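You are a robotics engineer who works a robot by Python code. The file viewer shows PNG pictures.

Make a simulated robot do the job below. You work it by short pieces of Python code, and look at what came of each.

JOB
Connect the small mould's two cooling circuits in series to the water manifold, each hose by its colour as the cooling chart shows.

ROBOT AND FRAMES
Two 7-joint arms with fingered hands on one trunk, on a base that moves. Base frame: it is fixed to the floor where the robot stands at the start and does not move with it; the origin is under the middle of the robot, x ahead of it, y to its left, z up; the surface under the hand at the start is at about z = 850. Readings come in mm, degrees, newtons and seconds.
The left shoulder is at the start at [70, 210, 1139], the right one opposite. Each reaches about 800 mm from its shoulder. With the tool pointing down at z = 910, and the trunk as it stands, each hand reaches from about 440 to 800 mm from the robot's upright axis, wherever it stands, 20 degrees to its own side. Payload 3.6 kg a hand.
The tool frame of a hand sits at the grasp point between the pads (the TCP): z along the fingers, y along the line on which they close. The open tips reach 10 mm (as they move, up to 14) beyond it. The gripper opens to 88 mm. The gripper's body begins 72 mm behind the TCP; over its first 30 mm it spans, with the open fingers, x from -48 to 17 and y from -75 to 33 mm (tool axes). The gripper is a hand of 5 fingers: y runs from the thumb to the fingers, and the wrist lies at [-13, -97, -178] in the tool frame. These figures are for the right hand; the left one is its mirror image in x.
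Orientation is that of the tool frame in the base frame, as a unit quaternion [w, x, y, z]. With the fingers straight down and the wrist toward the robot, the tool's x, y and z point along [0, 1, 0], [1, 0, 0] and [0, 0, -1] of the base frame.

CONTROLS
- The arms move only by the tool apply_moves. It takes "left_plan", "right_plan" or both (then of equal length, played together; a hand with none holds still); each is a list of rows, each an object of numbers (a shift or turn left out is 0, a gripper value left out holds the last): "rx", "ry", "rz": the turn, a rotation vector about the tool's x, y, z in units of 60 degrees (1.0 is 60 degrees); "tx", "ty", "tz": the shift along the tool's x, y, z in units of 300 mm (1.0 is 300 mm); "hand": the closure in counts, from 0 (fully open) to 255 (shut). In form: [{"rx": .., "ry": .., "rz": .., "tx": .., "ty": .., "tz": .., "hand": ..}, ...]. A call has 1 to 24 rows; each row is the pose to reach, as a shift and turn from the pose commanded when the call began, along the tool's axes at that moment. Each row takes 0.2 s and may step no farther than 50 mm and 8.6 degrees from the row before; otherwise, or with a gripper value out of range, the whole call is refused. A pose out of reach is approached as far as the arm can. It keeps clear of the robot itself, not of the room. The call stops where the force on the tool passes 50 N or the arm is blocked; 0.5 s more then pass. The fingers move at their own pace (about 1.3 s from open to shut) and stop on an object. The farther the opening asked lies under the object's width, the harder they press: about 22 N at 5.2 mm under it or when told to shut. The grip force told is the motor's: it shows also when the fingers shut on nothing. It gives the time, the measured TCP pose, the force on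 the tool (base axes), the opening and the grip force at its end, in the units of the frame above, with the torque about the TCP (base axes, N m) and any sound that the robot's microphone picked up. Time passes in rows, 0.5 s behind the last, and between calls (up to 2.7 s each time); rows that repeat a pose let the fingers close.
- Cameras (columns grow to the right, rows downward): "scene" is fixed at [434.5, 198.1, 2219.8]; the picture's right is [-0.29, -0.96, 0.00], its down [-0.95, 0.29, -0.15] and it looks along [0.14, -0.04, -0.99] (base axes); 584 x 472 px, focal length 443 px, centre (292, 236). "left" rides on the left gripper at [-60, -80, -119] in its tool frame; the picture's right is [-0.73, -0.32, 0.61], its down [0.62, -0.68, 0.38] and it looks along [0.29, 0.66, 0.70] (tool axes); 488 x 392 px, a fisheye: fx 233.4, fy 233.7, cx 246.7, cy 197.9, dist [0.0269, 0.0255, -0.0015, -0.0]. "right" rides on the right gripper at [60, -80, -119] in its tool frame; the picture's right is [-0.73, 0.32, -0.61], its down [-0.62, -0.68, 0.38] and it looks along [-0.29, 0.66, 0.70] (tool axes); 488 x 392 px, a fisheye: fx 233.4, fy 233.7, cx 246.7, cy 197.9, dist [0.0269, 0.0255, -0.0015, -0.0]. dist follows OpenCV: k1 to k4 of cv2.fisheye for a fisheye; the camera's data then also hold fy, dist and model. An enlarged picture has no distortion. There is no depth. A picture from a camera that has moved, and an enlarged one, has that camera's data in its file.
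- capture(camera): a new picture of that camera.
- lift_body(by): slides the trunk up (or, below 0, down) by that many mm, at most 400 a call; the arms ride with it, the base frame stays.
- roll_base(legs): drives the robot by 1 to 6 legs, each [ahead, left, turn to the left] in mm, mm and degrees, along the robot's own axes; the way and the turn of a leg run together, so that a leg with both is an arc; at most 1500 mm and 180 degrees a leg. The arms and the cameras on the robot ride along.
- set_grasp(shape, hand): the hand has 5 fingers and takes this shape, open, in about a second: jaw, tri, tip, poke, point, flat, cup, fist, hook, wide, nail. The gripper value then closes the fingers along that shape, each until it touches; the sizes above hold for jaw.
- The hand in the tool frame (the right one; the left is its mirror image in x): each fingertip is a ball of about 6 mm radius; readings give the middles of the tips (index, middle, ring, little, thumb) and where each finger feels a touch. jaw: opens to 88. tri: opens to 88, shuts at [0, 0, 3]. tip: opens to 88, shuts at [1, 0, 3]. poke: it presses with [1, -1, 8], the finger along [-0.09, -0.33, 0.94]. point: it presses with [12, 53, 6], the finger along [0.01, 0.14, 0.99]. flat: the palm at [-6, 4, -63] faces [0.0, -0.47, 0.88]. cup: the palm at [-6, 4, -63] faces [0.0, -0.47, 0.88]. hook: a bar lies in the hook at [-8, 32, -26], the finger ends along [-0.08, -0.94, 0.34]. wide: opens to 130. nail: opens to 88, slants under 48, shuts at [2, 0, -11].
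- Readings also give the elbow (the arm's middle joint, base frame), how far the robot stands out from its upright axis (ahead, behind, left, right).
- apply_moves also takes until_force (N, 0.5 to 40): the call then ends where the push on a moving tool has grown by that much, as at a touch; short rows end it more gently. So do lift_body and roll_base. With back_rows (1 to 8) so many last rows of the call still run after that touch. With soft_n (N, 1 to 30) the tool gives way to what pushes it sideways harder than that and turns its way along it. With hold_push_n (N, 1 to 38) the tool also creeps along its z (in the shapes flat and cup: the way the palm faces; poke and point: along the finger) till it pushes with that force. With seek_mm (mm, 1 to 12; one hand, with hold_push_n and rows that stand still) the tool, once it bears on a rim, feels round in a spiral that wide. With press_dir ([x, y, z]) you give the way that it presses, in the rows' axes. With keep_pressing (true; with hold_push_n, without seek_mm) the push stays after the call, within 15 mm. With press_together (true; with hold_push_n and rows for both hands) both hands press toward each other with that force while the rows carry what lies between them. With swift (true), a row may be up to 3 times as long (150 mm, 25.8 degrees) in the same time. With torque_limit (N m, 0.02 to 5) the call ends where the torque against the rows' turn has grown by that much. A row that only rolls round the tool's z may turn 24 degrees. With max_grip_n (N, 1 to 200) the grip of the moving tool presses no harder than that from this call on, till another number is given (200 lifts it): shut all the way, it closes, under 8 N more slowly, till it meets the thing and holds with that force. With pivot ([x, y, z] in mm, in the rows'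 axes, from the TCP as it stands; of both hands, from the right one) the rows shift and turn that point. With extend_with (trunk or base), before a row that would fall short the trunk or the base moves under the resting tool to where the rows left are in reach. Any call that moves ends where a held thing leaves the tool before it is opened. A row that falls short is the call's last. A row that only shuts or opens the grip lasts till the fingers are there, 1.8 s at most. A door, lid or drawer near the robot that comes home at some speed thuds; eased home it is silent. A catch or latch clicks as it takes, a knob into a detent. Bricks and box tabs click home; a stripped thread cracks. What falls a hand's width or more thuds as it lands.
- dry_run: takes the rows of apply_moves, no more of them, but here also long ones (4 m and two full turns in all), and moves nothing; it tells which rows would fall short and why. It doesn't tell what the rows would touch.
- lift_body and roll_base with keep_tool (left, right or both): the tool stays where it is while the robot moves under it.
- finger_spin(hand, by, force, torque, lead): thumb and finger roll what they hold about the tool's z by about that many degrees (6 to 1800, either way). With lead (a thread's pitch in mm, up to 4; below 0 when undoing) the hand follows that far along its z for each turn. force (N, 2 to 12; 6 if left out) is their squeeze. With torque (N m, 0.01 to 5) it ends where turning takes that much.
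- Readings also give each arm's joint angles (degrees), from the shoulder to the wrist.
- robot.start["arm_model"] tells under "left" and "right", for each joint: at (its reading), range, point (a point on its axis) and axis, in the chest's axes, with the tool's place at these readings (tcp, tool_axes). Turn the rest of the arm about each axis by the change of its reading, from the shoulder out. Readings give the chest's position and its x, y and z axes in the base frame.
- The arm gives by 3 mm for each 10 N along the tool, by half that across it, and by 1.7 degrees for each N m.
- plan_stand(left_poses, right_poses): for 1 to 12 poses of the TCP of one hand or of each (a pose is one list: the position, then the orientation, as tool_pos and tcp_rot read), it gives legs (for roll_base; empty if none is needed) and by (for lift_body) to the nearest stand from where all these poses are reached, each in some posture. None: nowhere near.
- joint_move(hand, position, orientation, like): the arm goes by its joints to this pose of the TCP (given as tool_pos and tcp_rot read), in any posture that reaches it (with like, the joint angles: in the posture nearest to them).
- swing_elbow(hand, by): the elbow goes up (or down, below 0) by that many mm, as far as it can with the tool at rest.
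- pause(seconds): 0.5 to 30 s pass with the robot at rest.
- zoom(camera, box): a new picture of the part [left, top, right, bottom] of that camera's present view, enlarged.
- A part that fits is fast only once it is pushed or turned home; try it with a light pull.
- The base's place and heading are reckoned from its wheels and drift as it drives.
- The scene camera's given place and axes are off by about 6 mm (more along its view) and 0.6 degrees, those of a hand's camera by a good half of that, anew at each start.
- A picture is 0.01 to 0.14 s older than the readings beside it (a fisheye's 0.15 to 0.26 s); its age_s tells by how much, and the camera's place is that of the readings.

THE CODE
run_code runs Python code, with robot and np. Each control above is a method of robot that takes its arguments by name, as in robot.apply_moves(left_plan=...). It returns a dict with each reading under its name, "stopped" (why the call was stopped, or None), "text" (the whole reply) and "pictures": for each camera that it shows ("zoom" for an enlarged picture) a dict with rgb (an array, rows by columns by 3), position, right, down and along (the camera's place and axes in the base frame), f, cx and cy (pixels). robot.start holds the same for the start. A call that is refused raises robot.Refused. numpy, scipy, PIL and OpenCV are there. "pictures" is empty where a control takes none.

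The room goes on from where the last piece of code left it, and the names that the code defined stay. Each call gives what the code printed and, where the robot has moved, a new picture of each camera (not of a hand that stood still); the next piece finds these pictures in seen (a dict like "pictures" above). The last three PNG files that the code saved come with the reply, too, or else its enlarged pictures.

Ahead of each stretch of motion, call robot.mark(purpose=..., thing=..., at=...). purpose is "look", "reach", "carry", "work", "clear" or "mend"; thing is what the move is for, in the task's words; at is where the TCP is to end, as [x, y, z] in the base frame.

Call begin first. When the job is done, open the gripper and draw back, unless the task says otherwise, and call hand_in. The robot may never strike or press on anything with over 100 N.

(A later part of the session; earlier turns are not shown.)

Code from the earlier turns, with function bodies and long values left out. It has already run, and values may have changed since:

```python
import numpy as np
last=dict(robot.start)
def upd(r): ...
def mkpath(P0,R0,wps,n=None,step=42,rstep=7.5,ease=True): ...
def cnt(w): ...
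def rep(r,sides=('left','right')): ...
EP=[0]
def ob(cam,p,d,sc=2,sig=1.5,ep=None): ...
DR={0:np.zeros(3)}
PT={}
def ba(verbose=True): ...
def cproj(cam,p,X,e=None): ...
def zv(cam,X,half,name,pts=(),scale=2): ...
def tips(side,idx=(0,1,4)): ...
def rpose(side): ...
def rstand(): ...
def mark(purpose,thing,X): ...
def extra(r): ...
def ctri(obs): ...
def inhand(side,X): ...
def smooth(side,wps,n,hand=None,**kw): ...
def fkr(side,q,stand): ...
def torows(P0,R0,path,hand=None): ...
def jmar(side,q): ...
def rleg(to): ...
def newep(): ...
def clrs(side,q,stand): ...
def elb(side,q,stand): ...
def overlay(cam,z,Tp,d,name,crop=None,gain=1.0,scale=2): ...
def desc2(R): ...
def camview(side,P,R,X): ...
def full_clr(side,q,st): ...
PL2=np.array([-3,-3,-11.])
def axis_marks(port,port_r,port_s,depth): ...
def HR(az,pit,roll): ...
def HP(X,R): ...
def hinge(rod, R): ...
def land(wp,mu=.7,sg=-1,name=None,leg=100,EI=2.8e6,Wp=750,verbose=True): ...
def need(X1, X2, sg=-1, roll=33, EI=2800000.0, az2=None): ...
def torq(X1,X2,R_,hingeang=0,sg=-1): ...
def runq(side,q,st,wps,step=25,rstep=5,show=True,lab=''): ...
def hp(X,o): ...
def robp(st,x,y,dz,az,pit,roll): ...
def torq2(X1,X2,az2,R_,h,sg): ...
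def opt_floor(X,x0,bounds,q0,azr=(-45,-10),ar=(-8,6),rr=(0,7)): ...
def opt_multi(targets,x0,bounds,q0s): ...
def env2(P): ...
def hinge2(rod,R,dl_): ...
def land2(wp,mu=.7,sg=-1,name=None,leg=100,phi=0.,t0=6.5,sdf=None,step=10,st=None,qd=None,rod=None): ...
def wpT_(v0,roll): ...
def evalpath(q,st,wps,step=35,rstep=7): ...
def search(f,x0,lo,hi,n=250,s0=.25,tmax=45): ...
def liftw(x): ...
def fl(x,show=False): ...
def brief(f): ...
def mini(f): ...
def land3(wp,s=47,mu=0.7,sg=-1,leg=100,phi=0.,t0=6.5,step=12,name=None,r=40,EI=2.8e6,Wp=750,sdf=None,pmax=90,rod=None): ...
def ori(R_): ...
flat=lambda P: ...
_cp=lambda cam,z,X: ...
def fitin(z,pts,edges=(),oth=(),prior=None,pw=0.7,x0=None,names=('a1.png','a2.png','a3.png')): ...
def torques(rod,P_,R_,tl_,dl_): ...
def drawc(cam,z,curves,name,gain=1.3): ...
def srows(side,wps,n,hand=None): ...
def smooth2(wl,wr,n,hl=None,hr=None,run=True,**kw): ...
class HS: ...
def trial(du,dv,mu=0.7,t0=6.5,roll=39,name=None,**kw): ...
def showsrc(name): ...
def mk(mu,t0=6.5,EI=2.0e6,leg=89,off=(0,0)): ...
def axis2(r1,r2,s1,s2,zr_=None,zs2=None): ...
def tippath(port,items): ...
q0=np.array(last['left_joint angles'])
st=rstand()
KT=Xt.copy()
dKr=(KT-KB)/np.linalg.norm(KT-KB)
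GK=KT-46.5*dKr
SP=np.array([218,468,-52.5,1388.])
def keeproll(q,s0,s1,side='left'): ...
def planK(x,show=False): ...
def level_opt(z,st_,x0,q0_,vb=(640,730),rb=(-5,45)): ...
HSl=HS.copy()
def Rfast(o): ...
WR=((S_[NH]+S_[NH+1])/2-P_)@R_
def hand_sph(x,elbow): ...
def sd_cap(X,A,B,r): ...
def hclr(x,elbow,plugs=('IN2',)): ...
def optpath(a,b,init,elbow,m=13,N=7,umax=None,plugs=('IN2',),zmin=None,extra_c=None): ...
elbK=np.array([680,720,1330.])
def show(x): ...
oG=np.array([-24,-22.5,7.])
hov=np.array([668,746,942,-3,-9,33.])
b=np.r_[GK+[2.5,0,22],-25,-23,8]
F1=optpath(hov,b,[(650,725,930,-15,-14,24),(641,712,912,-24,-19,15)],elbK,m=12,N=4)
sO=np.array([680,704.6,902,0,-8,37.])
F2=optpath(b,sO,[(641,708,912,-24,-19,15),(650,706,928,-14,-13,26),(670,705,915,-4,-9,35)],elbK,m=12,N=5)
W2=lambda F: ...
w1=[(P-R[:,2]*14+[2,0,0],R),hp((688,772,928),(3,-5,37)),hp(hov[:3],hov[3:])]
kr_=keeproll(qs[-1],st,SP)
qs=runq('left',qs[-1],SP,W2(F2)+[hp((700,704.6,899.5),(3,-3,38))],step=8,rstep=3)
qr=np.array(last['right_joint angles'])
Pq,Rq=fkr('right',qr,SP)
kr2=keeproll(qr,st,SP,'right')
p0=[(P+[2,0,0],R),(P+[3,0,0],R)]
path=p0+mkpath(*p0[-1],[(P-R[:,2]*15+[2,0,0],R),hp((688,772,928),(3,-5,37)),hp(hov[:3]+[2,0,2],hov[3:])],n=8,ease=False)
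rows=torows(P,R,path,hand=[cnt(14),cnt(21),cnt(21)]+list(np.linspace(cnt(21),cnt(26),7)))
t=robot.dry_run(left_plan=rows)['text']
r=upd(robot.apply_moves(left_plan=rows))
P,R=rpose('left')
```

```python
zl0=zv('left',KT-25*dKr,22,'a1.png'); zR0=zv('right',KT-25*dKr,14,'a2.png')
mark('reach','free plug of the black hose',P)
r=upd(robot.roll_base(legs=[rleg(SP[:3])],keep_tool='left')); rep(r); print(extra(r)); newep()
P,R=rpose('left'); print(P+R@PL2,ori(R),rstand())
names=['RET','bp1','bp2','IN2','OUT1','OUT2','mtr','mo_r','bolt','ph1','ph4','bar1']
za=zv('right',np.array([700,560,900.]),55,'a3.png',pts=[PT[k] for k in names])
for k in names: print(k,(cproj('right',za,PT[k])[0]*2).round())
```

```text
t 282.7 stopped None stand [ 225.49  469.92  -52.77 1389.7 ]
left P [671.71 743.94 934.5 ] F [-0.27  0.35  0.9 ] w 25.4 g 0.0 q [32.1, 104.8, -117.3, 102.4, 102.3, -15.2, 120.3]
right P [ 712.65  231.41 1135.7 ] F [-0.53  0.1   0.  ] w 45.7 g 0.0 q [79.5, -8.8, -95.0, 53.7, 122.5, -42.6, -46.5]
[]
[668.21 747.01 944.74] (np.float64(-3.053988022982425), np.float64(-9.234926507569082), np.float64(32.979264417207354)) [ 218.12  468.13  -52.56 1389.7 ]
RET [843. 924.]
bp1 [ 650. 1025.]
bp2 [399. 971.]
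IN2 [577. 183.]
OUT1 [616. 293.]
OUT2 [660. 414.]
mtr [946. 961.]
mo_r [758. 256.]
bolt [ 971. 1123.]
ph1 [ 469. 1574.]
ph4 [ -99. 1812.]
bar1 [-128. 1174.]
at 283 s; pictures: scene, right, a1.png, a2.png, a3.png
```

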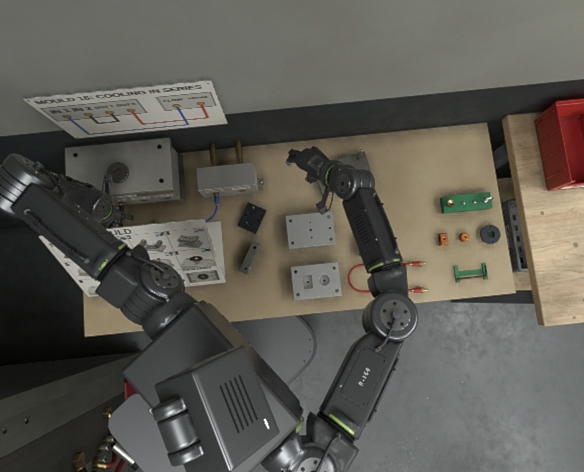

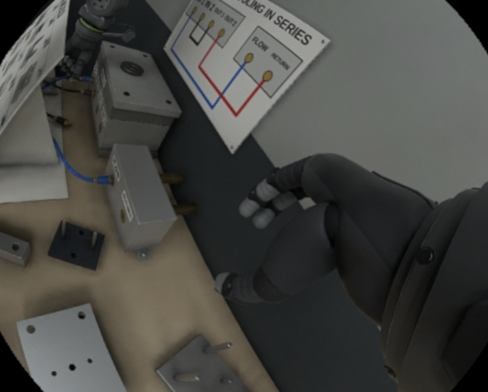

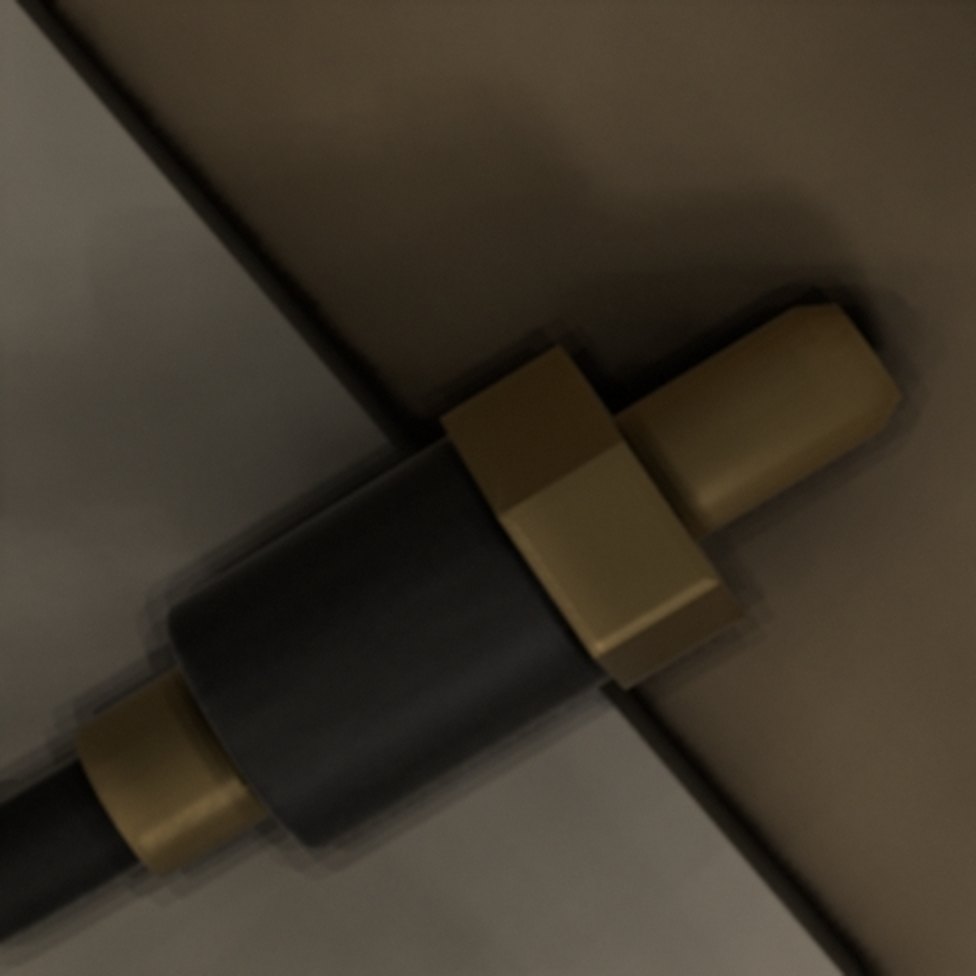

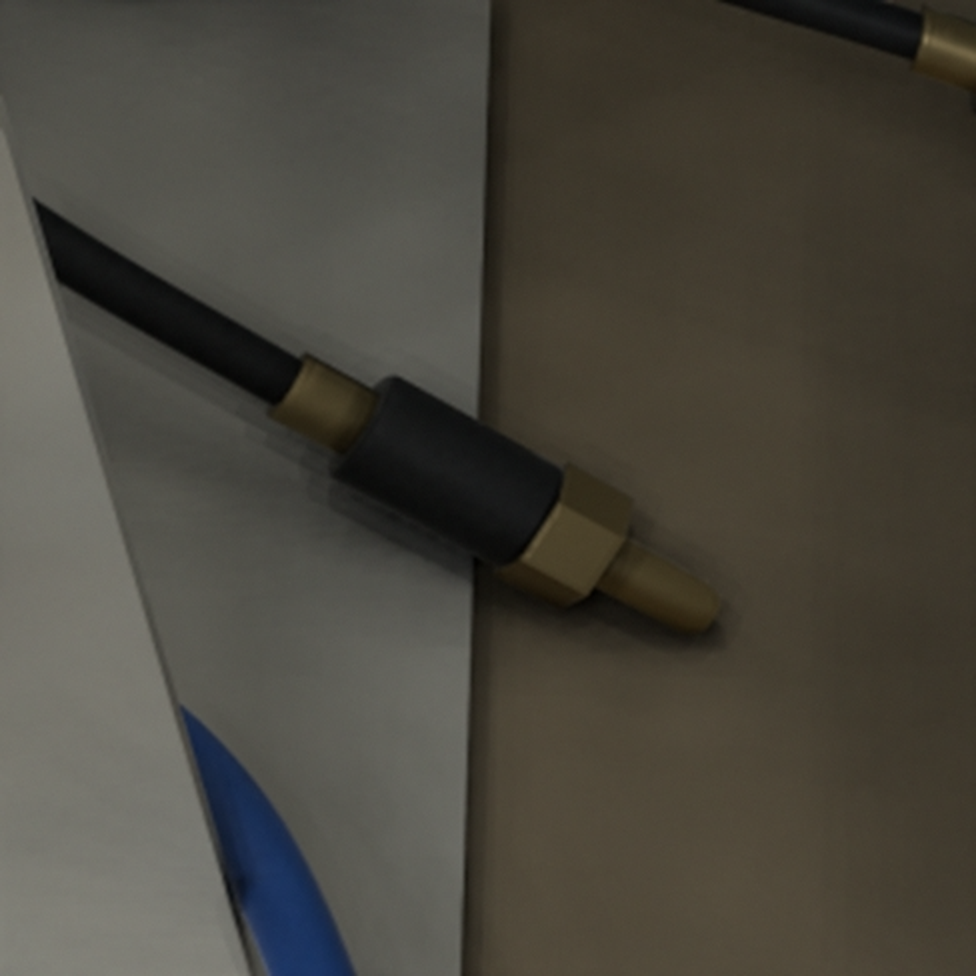

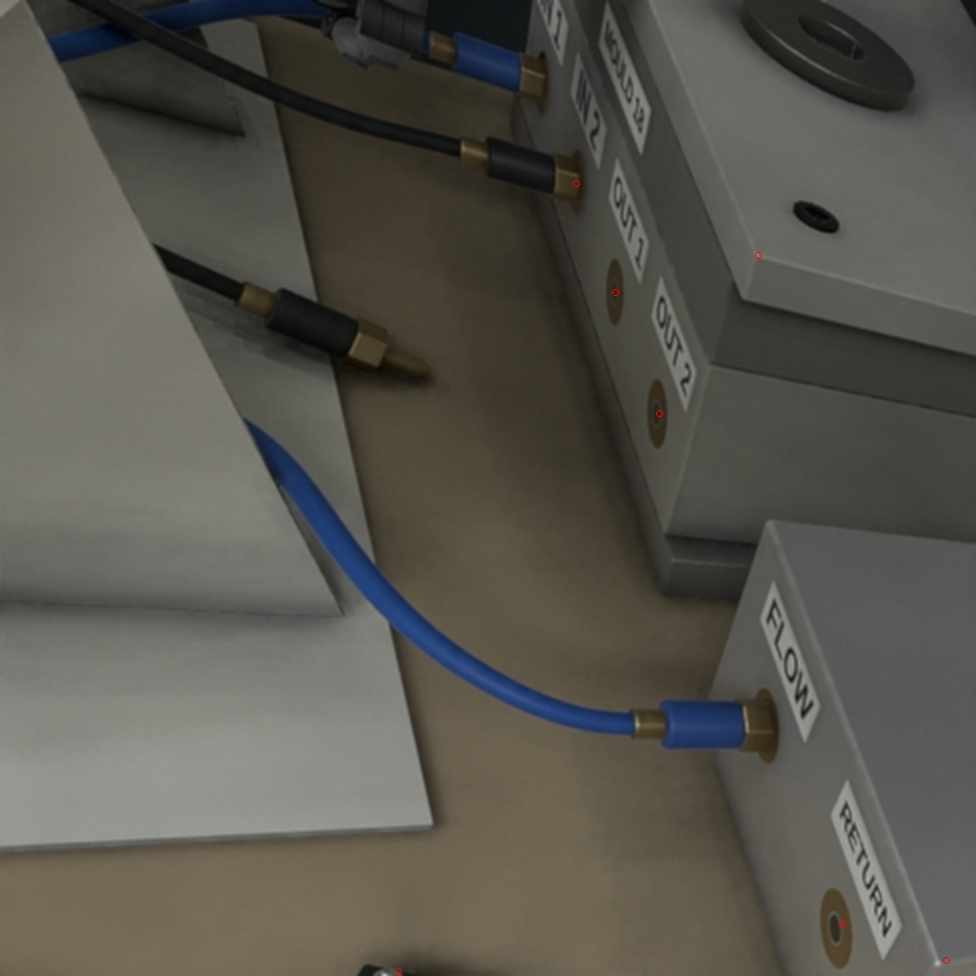

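```python
ob('right',za,{'OUT1':(615,292),'OUT2':(657,414),'RET':(836,927),'mo_r':(754,256),'mtr':(938,964)}); ba(verbose=False); print(DR[EP[0]],rstand())
zl=zv('left',KT-25*dKr,26,'a1.png'); zR=zv('right',KT-25*dKr,14,'a2.png')
print([(cproj('left',zl,KT-s_*dKr)[0]*2).round() for s_ in (0,50)],[(cproj('right',zR,KT-s_*dKr)[0]*2).round() for s_ in (0,50)])
overlay('left',zl,KT,dKr,'a1.png',gain=1.6); overlay('right',zR,KT,dKr,'a2.png',gain=1.6)
```

```text
[-5.01 -1.5   0.49] [ 219.89  466.05  -52.28 1389.7 ]
[array([871., 281.]), array([ 69., 632.])] [array([794., 627.]), array([207., 383.])]
at 283 s; pictures: a1.png, a2.png
```

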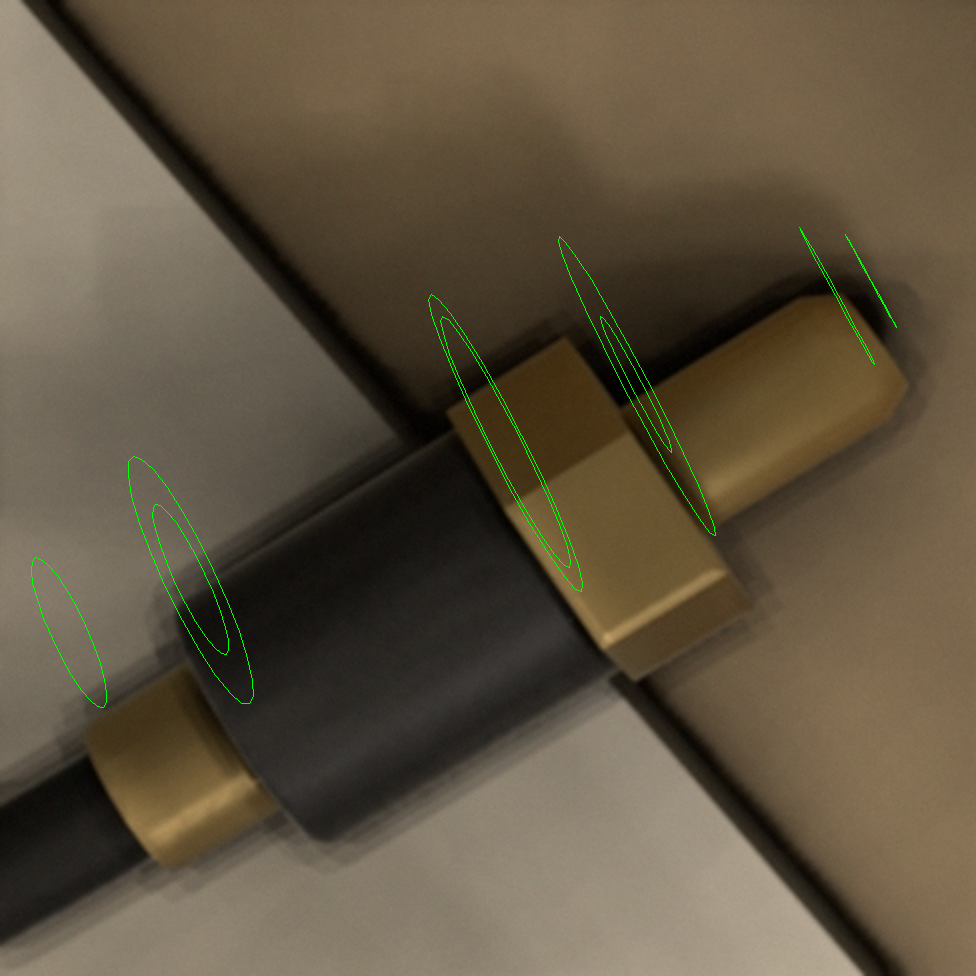

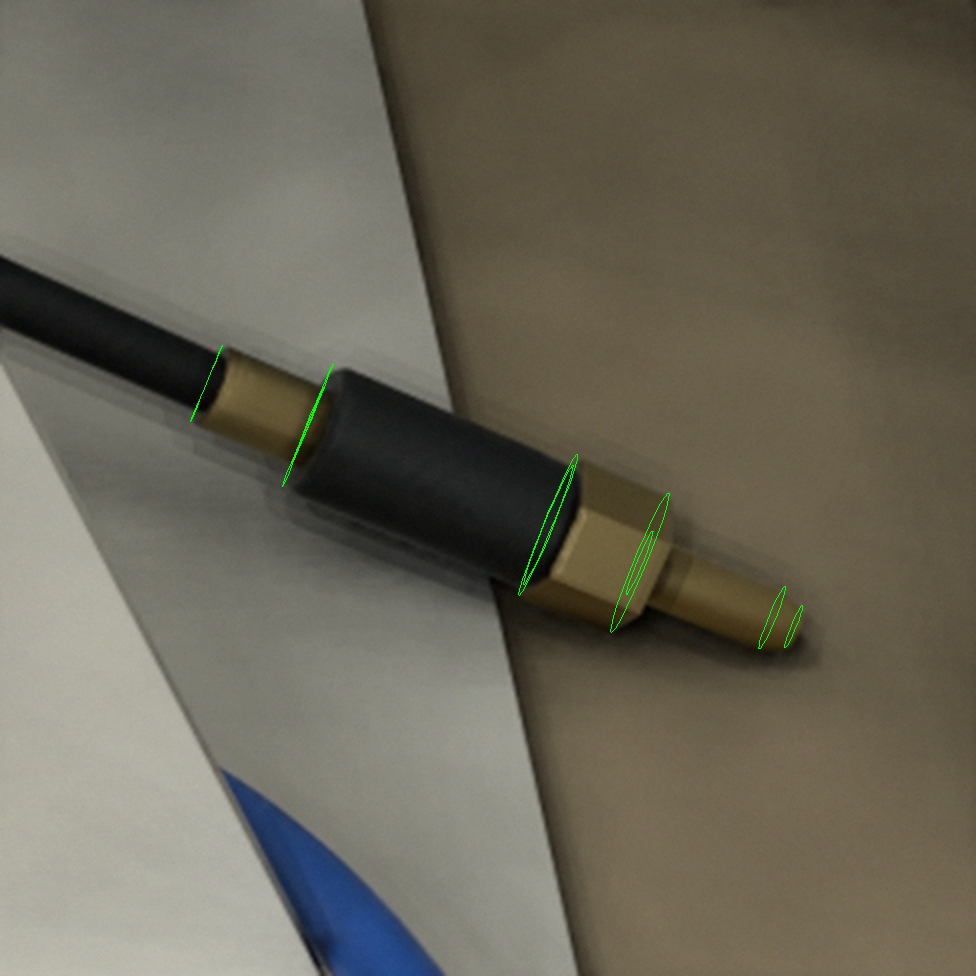

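```python
KT,e=ctri([('left',zl,878,340),('right',zR,797,627)]); print(KT,e)
KB,e=ctri([('left',zl,131,797),('right',zR,213,387)]); print(KB,e,np.linalg.norm(KT-KB))
dKr=(KT-KB)/np.linalg.norm(KT-KB); GK=KB+3.5*dKr; print(GK,np.degrees([np.arctan2(dKr[1],dKr[0]),np.arcsin(dKr[2])]))
overlay('left',zl,KT,dKr,'a1.png',gain=1.6)
P,R=rpose('left'); st=rstand(); q0=np.array(last['left_joint angles'])
oG=np.array([-21,-22,5.])
for o in [(-18,-21,3),(-21,-22,5),(-24,-22.5,7)]: print(show(np.r_[GK,o]))
b=np.r_[GK+[2.5,0,22],-23,-23,7]
F1=optpath(np.r_[P+R@PL2,ori(R)],b,[(650,722,930,-15,-14,24),(641,708,912,-24,-19,15)],elbK,m=12,N=4)
qs=runq('left',q0,st,W2(F1[1:])+[hp(GK,oG)],step=8,rstep=3)
for q in qs: Pq,Rq=fkr('left',q,st); print((Pq+Rq@PL2).round(),q.round(),clrs('left',q,st)['card'],clrs('left',q,st)['mould'])
```

```text
[679.24 692.96 856.62] [0.61 0.61]
[632.17 698.5  870.93] [0.17 0.17] 49.51066031022889
[635.5  698.11 869.92] [ -6.72 -16.81]
[635. 698. 870. -18. -21.   3.] fing 41 palm 49 cam 10 wrist 11
[635. 698. 870. -21. -22.   5.] fing 41 palm 48 cam 12 wrist 11
[635. 698. 870. -24. -22.   7.] fing 40 palm 48 cam 14 wrist 10
cost 10.7 viol -0.0
[[669. 747. 945.  -3.  -9.  33.]
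 [658. 737. 938.  -9. -12.  28.]
 [649. 727. 932. -15. -15.  24.]
 [640. 717. 924. -21. -18.  19.]
 [635. 708. 912. -25. -21.  14.]
 [638. 698. 892. -23. -23.   7.]]
 jm 13 card -4 mould 9 wall 122 err 0.0 q [  27.   80. -105.  102.   56.  -59.  159.]
[667. 744. 944.] [  29.  104. -114.  103.   95.  -17.  127.] (16, 18) (37, 20)
[663. 741. 941.] [  27.  103. -112.  104.   88.  -19.  132.] (16, 18) (39, 20)
[659. 738. 939.] [  27.  102. -111.  105.   83.  -21.  136.] (15, 28) (40, 20)
[656. 735. 937.] [  27.  102. -110.  106.   78.  -24.  140.] (12, 28) (41, 20)
[653. 732. 935.] [  27.  101. -109.  107.   74.  -27.  142.] (10, 28) (37, 25)
[650. 728. 933.] [  27.  100. -108.  107.   71.  -30.  144.] (7, 28) (33, 25)
[647. 725. 930.] [  27.   99. -108.  108.   68.  -33.  146.] (4, 28) (28, 25)
[644. 722. 928.] [  27.   98. -107.  109.   65.  -36.  147.] (1, 28) (24, 25)
[641. 719. 925.] [  27.   97. -107.  109.   63.  -40.  148.] (-1, 28) (20, 25)
[639. 716. 922.] [  27.   96. -106.  110.   61.  -43.  149.] (-3, 28) (16, 25)
[637. 712. 918.] [  28.   94. -106.  110.   59.  -47.  150.] (-4, 28) (13, 25)
[635. 709. 913.] [  28.   92. -105.  110.   58.  -50.  151.] (-3, 28) (11, 25)
[635. 705. 908.] [  28.   90. -105.  109.   57.  -53.  152.] (0, 28) (10, 25)
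[637. 701. 900.] [  28.   87. -105.  108.   57.  -57.  154.] (5, 28) (9, 25)
[638. 698. 893.] [  29.   85. -105.  106.   57.  -59.  155.] (9, 28) (9, 25)
[638. 698. 885.] [  28.   83. -105.  104.   57.  -59.  156.] (12, 28) (9, 25)
[637. 698. 878.] [  28.   81. -105.  103.   57.  -59.  157.] (13, 30) (10, 25)
[635. 698. 870.] [  27.   80. -105.  102.   56.  -59.  159.] (13, 31) (12, 25)
at 283 s; pictures: a1.png
```

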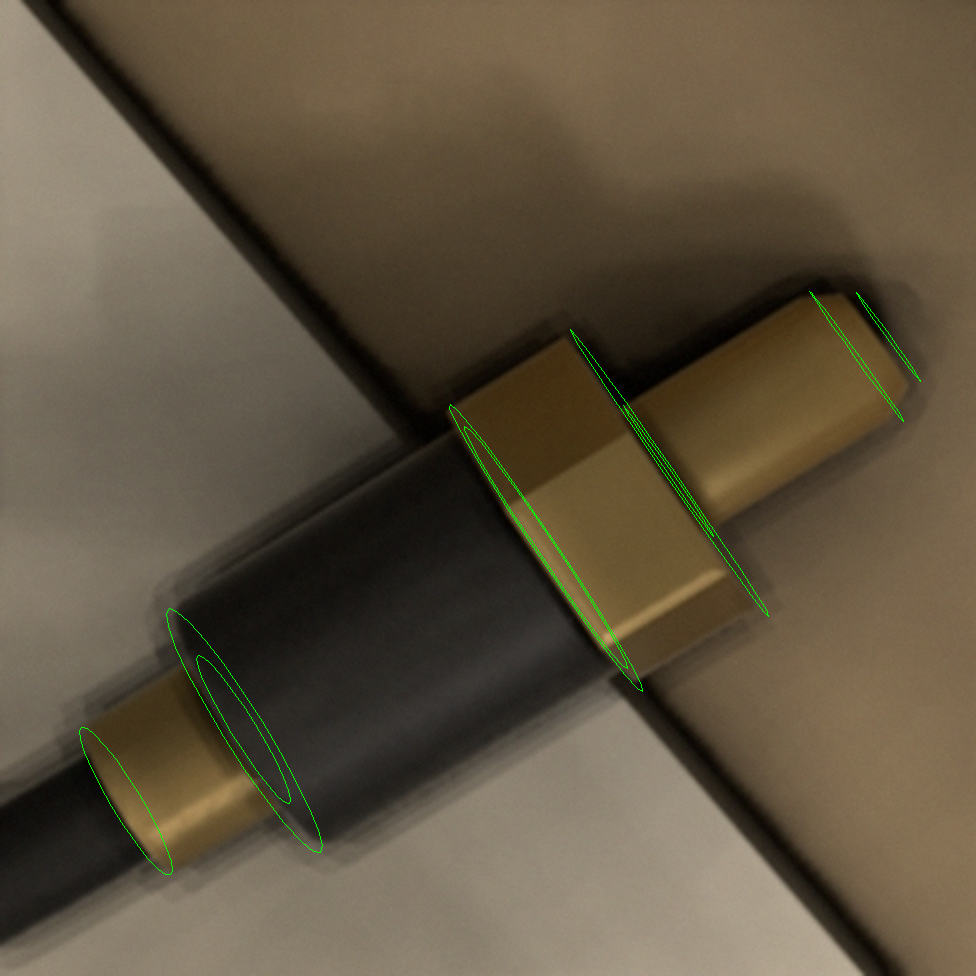

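```python
AX6=np.array([31,-16,12.]); AX6/=np.linalg.norm(AX6)
def hand_sph(x,elbow):
    R_=Rfast(x[3:]); P_=x[:3]-R_@PL2; H=P_+HSl[:,:3]@R_.T; W_=P_+R_@WR; e=(elbow-W_)/np.linalg.norm(elbow-W_); a=R_@AX6*18
    return np.vstack([H,W_-a,W_+a,W_+35*e,W_+70*e,W_+105*e]),np.r_[HS[:,3],42,42,44,44,44]
print(elb('left',qs[10],st)); elbK=elb('left',qs[10],st)
b=np.r_[GK+[2.5,-1,18],-24,-24,7]; print(show(b))
F1=optpath(np.r_[P+R@PL2,ori(R)],b,[(650,715,935,-20,-18,24),(641,700,915,-32,-27,15)],elbK,m=11,N=5)
qs=runq('left',q0,st,W2(F1[1:])+[hp(GK,oG)],step=8,rstep=3)
for q in qs: Pq,Rq=fkr('left',q,st); print((Pq+Rq@PL2).round(),q.round(),clrs('left',q,st)['card'],clrs('left',q,st)['mould'])
```

```text
[ 670.04  733.49 1379.54]
[638. 697. 888. -24. -24.   7.] fing 39 palm 43 cam 9 wrist 11
cost 13.8 viol -0.0
[[669. 747. 945.  -3.  -9.  33.]
 [658. 738. 939. -12. -13.  31.]
 [648. 729. 933. -21. -17.  28.]
 [638. 720. 925. -29. -21.  25.]
 [632. 712. 912. -33. -25.  20.]
 [634. 705. 900. -30. -25.  14.]
 [638. 697. 888. -24. -24.   7.]]
 jm 13 card 5 mould 9 wall 121 err 0.0 q [  28.   80. -106.  102.   56.  -59.  159.]
[667. 745. 944.] [  31.  104. -116.  103.   98.  -17.  123.] (16, 18) (37, 20)
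[664. 742. 942.] [  30.  103. -114.  103.   95.  -18.  124.] (16, 18) (37, 20)
[661. 740. 940.] [  29.  103. -113.  103.   91.  -20.  126.] (16, 18) (38, 20)
[658. 737. 938.] [  29.  102. -112.  104.   88.  -22.  127.] (17, 18) (38, 20)
[655. 735. 937.] [  28.  102. -111.  104.   85.  -24.  128.] (18, 28) (39, 20)
[652. 732. 935.] [  28.  101. -111.  105.   82.  -26.  129.] (17, 28) (36, 25)
[649. 730. 934.] [  28.  101. -110.  105.   79.  -28.  130.] (15, 28) (32, 25)
[647. 727. 932.] [  28.  100. -109.  106.   77.  -30.  131.] (14, 28) (28, 25)
[644. 725. 930.] [  28.   99. -109.  106.   74.  -33.  132.] (12, 28) (25, 25)
[641. 723. 928.] [  28.   98. -108.  107.   71.  -35.  133.] (10, 28) (21, 25)
[639. 721. 925.] [  28.   97. -108.  107.   69.  -38.  133.] (8, 28) (17, 25)
[636. 718. 922.] [  28.   96. -107.  108.   67.  -41.  135.] (6, 28) (14, 25)
[634. 716. 917.] [  28.   94. -107.  108.   65.  -44.  136.] (5, 28) (12, 25)
[632. 713. 912.] [  29.   92. -106.  107.   63.  -47.  137.] (6, 28) (11, 25)
[633. 709. 906.] [  29.   90. -106.  107.   61.  -50.  141.] (7, 28) (11, 25)
[634. 705. 900.] [  29.   88. -106.  107.   59.  -53.  145.] (8, 28) (12, 25)
[636. 701. 895.] [  29.   86. -106.  106.   58.  -56.  148.] (10, 28) (11, 25)
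[638. 698. 891.] [  29.   84. -106.  105.   58.  -59.  152.] (12, 28) (10, 25)
[638. 697. 885.] [  29.   83. -106.  104.   57.  -60.  154.] (14, 30) (9, 25)
[637. 697. 878.] [  29.   81. -106.  103.   57.  -60.  156.] (14, 30) (10, 25)
[635. 698. 870.] [  28.   80. -106.  102.   56.  -59.  159.] (13, 31) (12, 25)
at 283 s; pictures: none, as the robot has not moved
```

```python
WF=W2(F1[1:]); mark('reach','free plug of the black hose',WF[-1][0])
r=smooth('left',WF,18,until_force=3)
P,R=rpose('left'); print(P+R@PL2,ori(R),clrs('left',np.array(last['left_joint angles']),rstand()))
zl=zv('left',GK+12*dKr,50,'a1.png'); overlay('left',zl,KT,dKr,'a1.png',gain=1.8)
zR=zv('right',GK+[12,0,8],16,'a2.png',pts=[t[:3] for t in tips('left',(0,4))])
zw=zv('right',np.array([670,640,1040.]),50,'a3.png')
```

```text
t 288.1 stopped None stand [ 225.45  469.61  -52.77 1389.7 ]
left P [638.76 701.08 878.9 ] F [-0.33  0.14  0.3 ] w 25.4 g 0.0 q [28.3, 83.8, -104.2, 104.8, 57.7, -60.0, 153.1]
 room [631.15 700.77 878.9 ] ["left joints allow a turn about the tool's z of: [80.0, -100.0]"]
[637.21 696.29 887.97] (np.float64(-24.120972429471998), np.float64(-24.208641320358215), np.float64(7.173228062296658)) {'card': (13, 28), 'mould': (8, 25), 'manif': (56, 25), 'wall': (142, 37)}
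at 288 s; pictures: scene, left, a1.png, a2.png, a3.png
```

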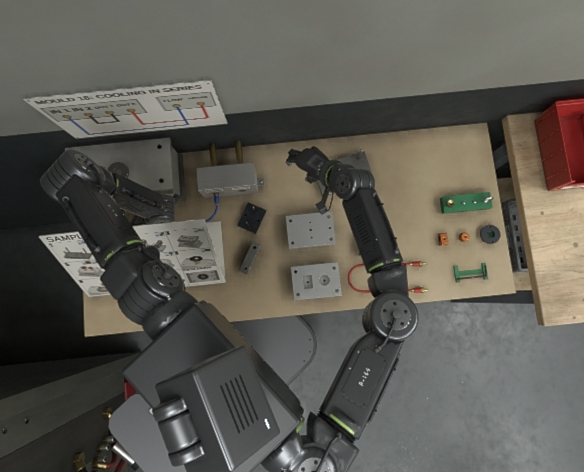

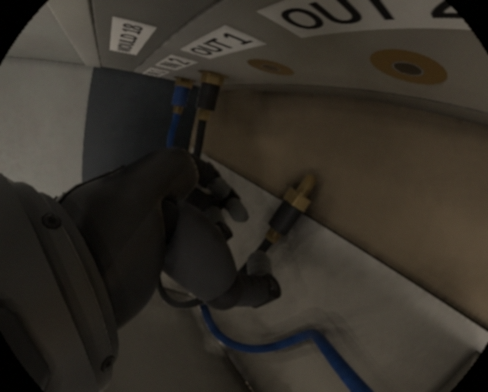

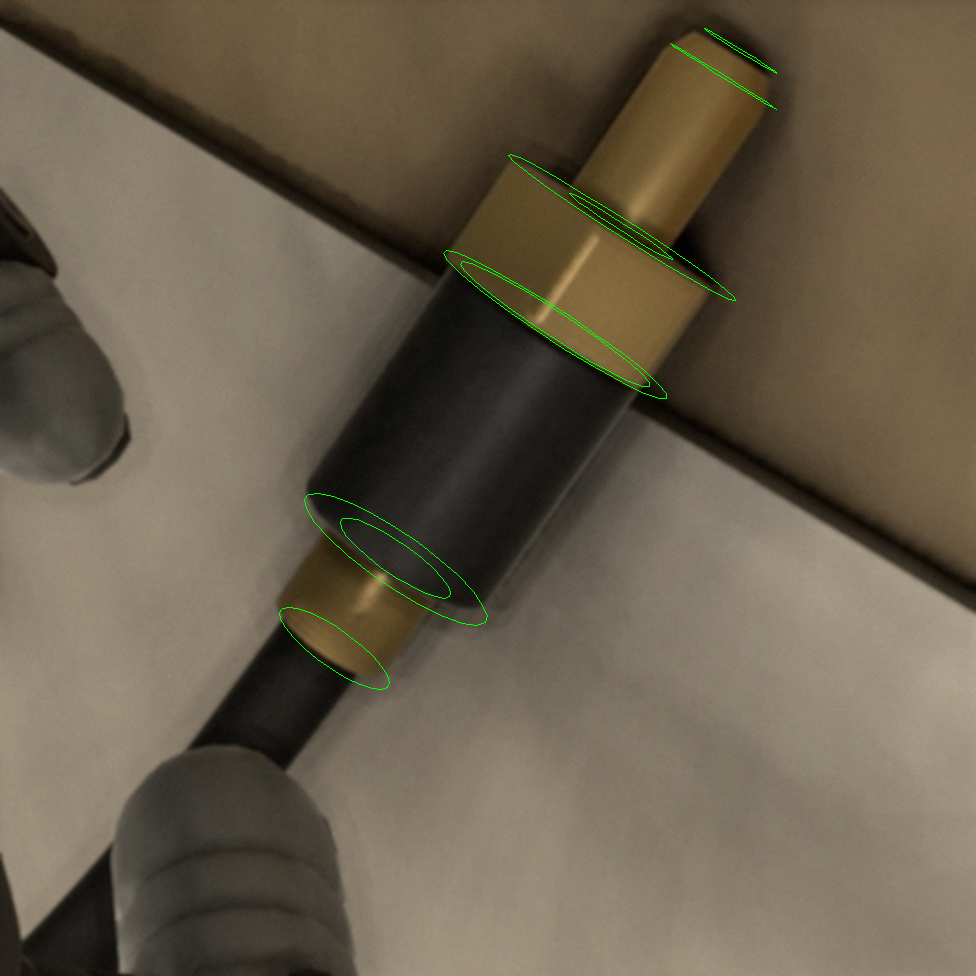

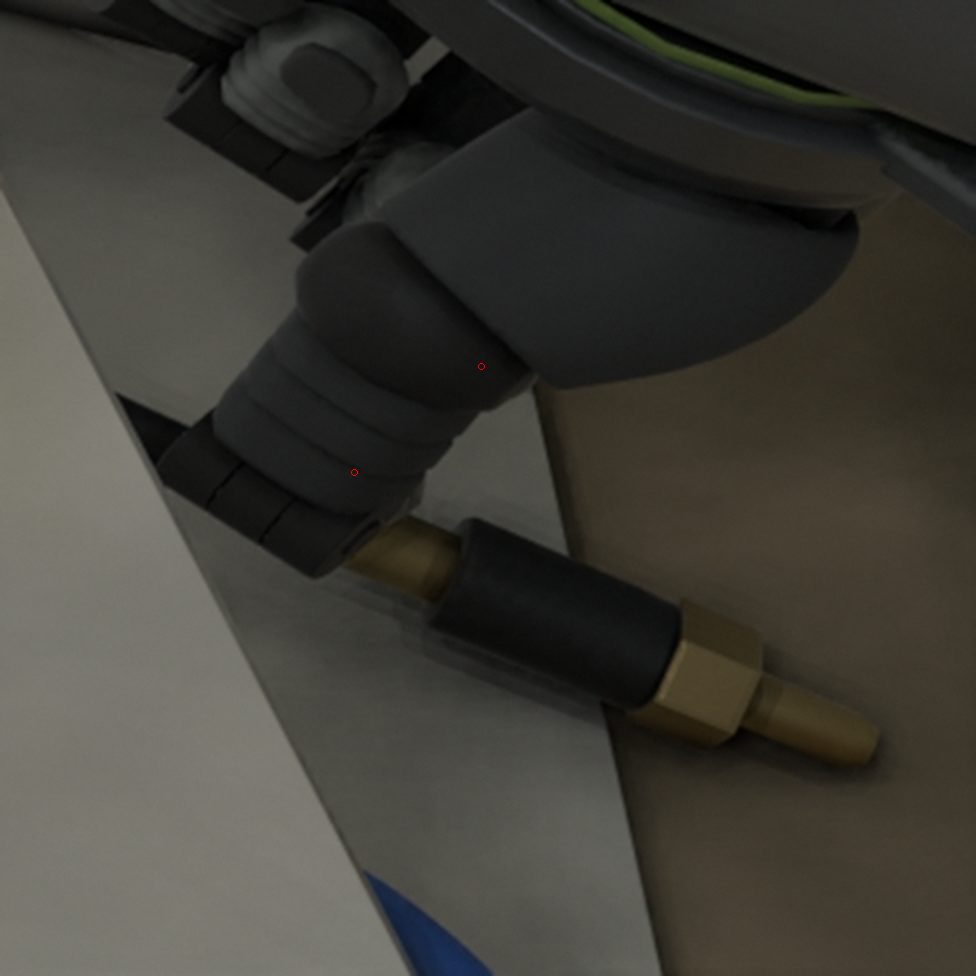

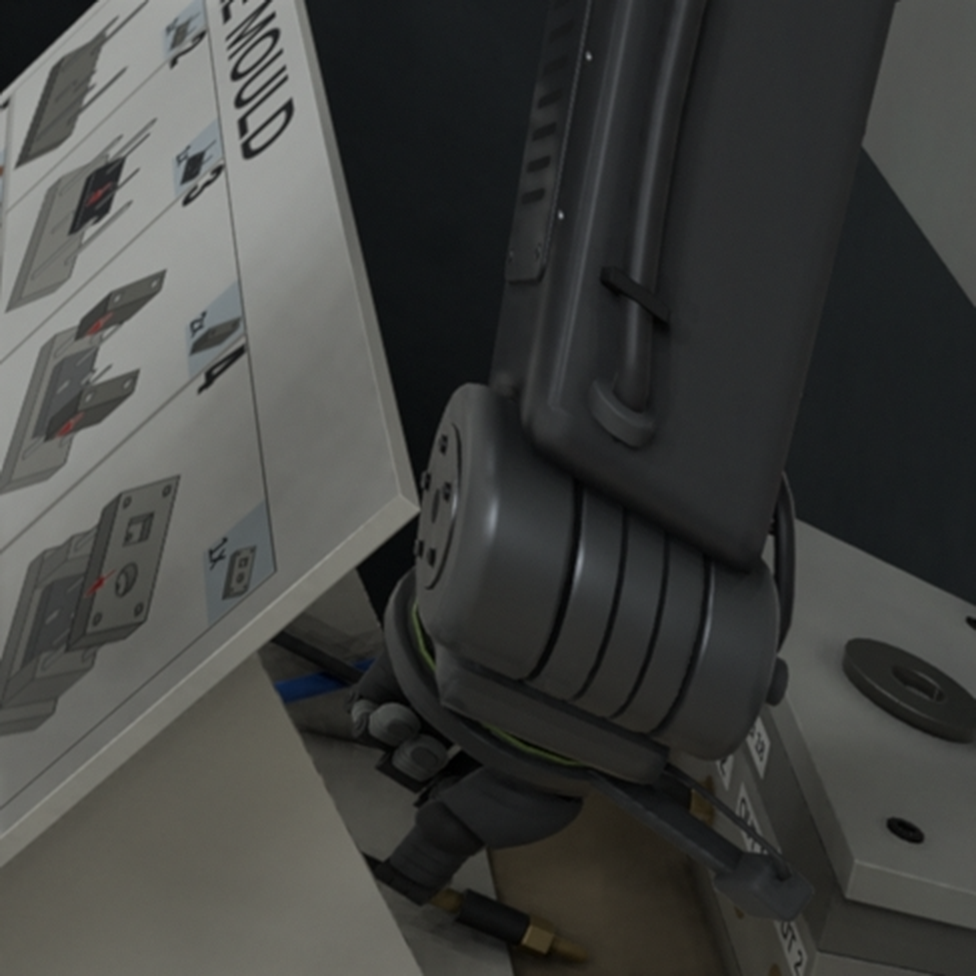

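```python
for o in [(-14,-17,2),(-15,-16,4),(-16,-18,3),(-12,-15,0)]: print(show(np.r_[GK,o]))
oG=np.array([-15,-17,3.]); GK=KB+2.7*dKr
w=[hp(GK+[0.8,-0.5,9],(-18,-20,4.5)),hp(GK,oG)]
q0=np.array(last['left_joint angles']); st=rstand(); qs=runq('left',q0,st,w,step=4,rstep=2)
mark('reach','free plug of the black hose',w[-1][0])
r=smooth('left',w,8,until_force=2.5)
P,R=rpose('left'); print(P+R@PL2,ori(R),GK)
zl=zv('left',GK+12*dKr,50,'a1.png'); overlay('left',zl,KT,dKr,'a1.png',gain=1.8)
for s_ in (42,47,50): print(s_,inhand('left',KT-s_*dKr))
print(last['left_fingertips'])
zR=zv('right',GK+[12,0,8],16,'a2.png',pts=[t[:3] for t in tips('left',(0,4))])
```

```text
[635. 698. 870. -14. -17.   2.] fing 43 palm 49 cam 10 wrist 3
[635. 698. 870. -15. -16.   4.] fing 43 palm 52 cam 12 wrist 0
[635. 698. 870. -16. -18.   3.] fing 42 palm 50 cam 11 wrist 3
[635. 698. 870. -12. -15.   0.] fing 44 palm 44 cam 12 wrist 1
 jm 4 card 7 mould 9 wall 142 err 0.0 q [  26.   80. -105.  103.   54.  -59.  168.]
t 290.1 stopped None stand [ 225.47  469.51  -52.77 1389.7 ]
left P [638.23 701.69 861.  ] F [ 0.04 -1.22  0.6 ] w 25.4 g 0.0 q [25.9, 80.4, -104.3, 102.9, 53.7, -59.1, 168.5]
 room [630.61 701.37 861.  ] ["left joints allow a turn about the tool's z of: [90.0, -30.0]"]
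[635.85 697.41 870.79] (np.float64(-14.824332421004186), np.float64(-16.744508051227537), np.float64(2.6527672918790333)) [634.74 698.2  870.15]
42 [ -6.72  -1.83 -10.05]
47 [ -1.77  -2.5  -10.04]
50 [  1.2   -2.91 -10.04]
[[-2.4, 19.3, -10.8], [6.1, -2.9, -39.9], [21.5, -4.6, -46.6], [31.4, -7.1, -51.9], [-1.6, -18.6, -12.1]]
at 290 s; pictures: scene, left, a1.png, a2.png
```

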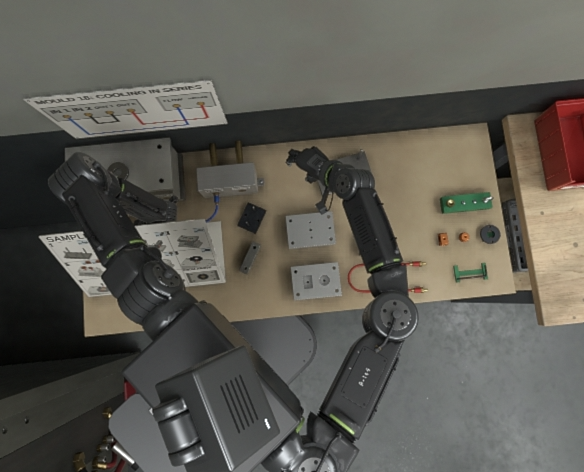

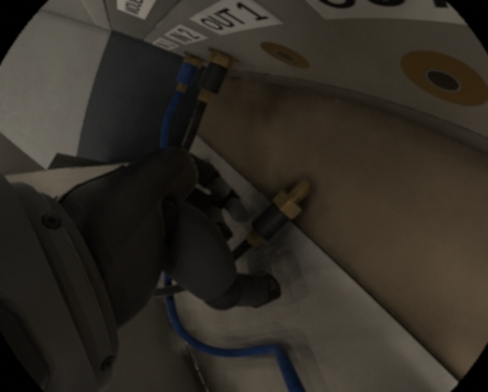

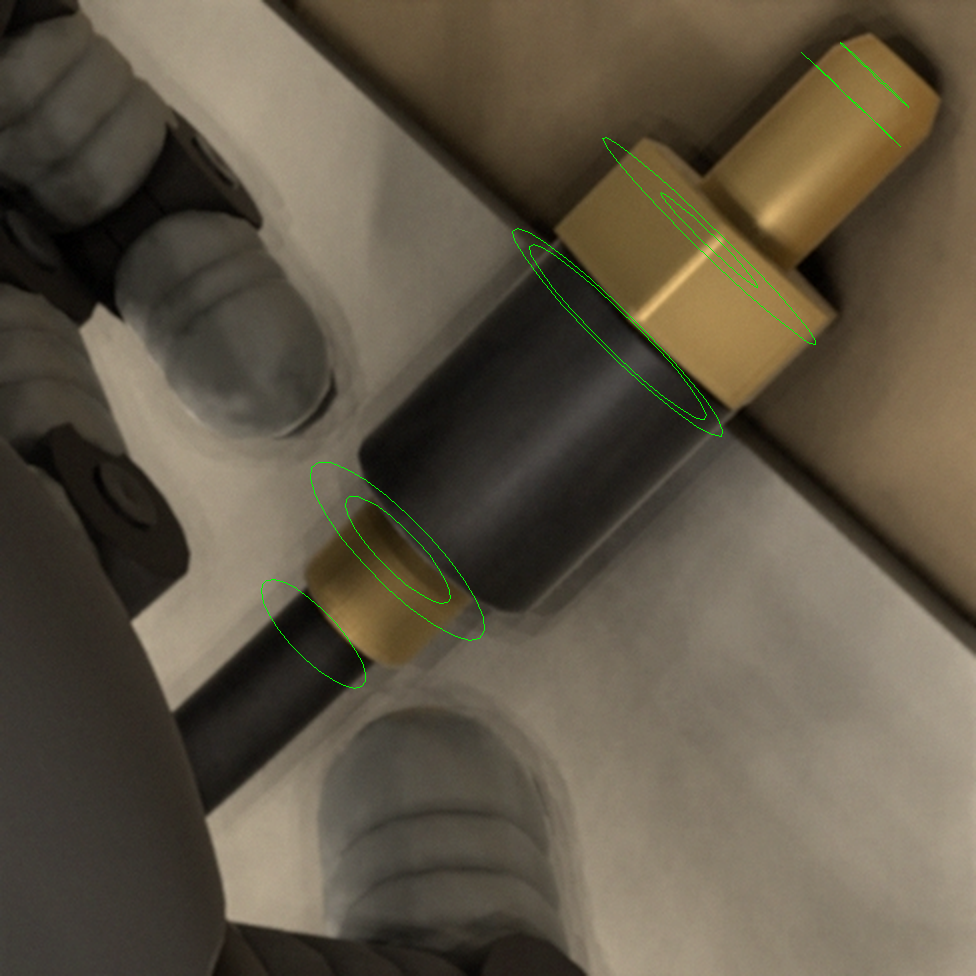

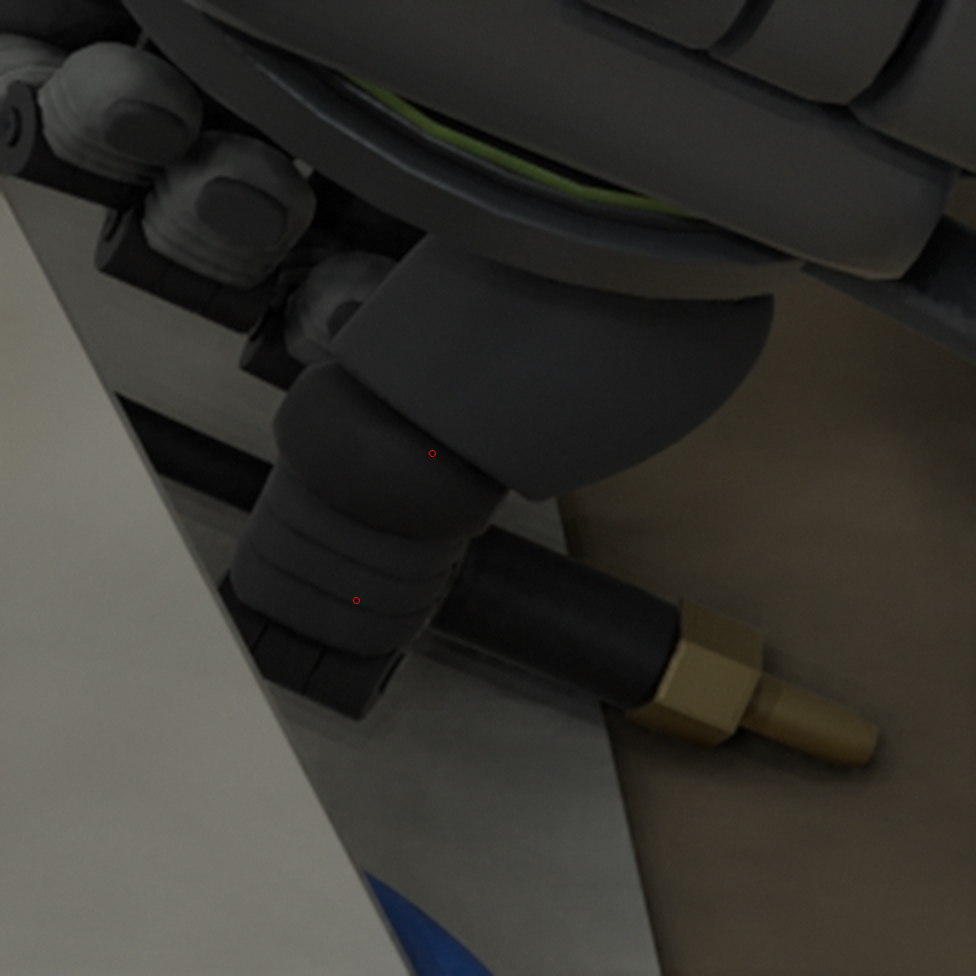

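```python
t_,d_=fitin(zl,[(0,905,64),(14,745,222),(42,440,533),(50,352,618)],edges=[(6,4.1,775,108),(6,4.1,860,198),(30,7.5,450,348),(30,7.5,625,520),(46,4.5,330,548),(46,4.5,430,640)],oth=[('right',zR,[(0,876,745),(14,742,700),(42,448,575)])],prior=(-4,-2.5,-10),pw=0.15,names=('a1.png','a2.png'))
print(last['left_fingertips'])
```

```text
s47 [-3.6 -1.7 -7.5] yaw(+y) 7.6 nose-up 0.9 tip [-50.2   4.5  -8.2] cost 5.9 room az/pit [ -6.8 -16. ]
[[-2.4, 19.3, -10.8], [6.1, -2.9, -39.9], [21.5, -4.6, -46.6], [31.4, -7.1, -51.9], [-1.6, -18.6, -12.1]]
at 290 s; pictures: a1.png, a2.png
```

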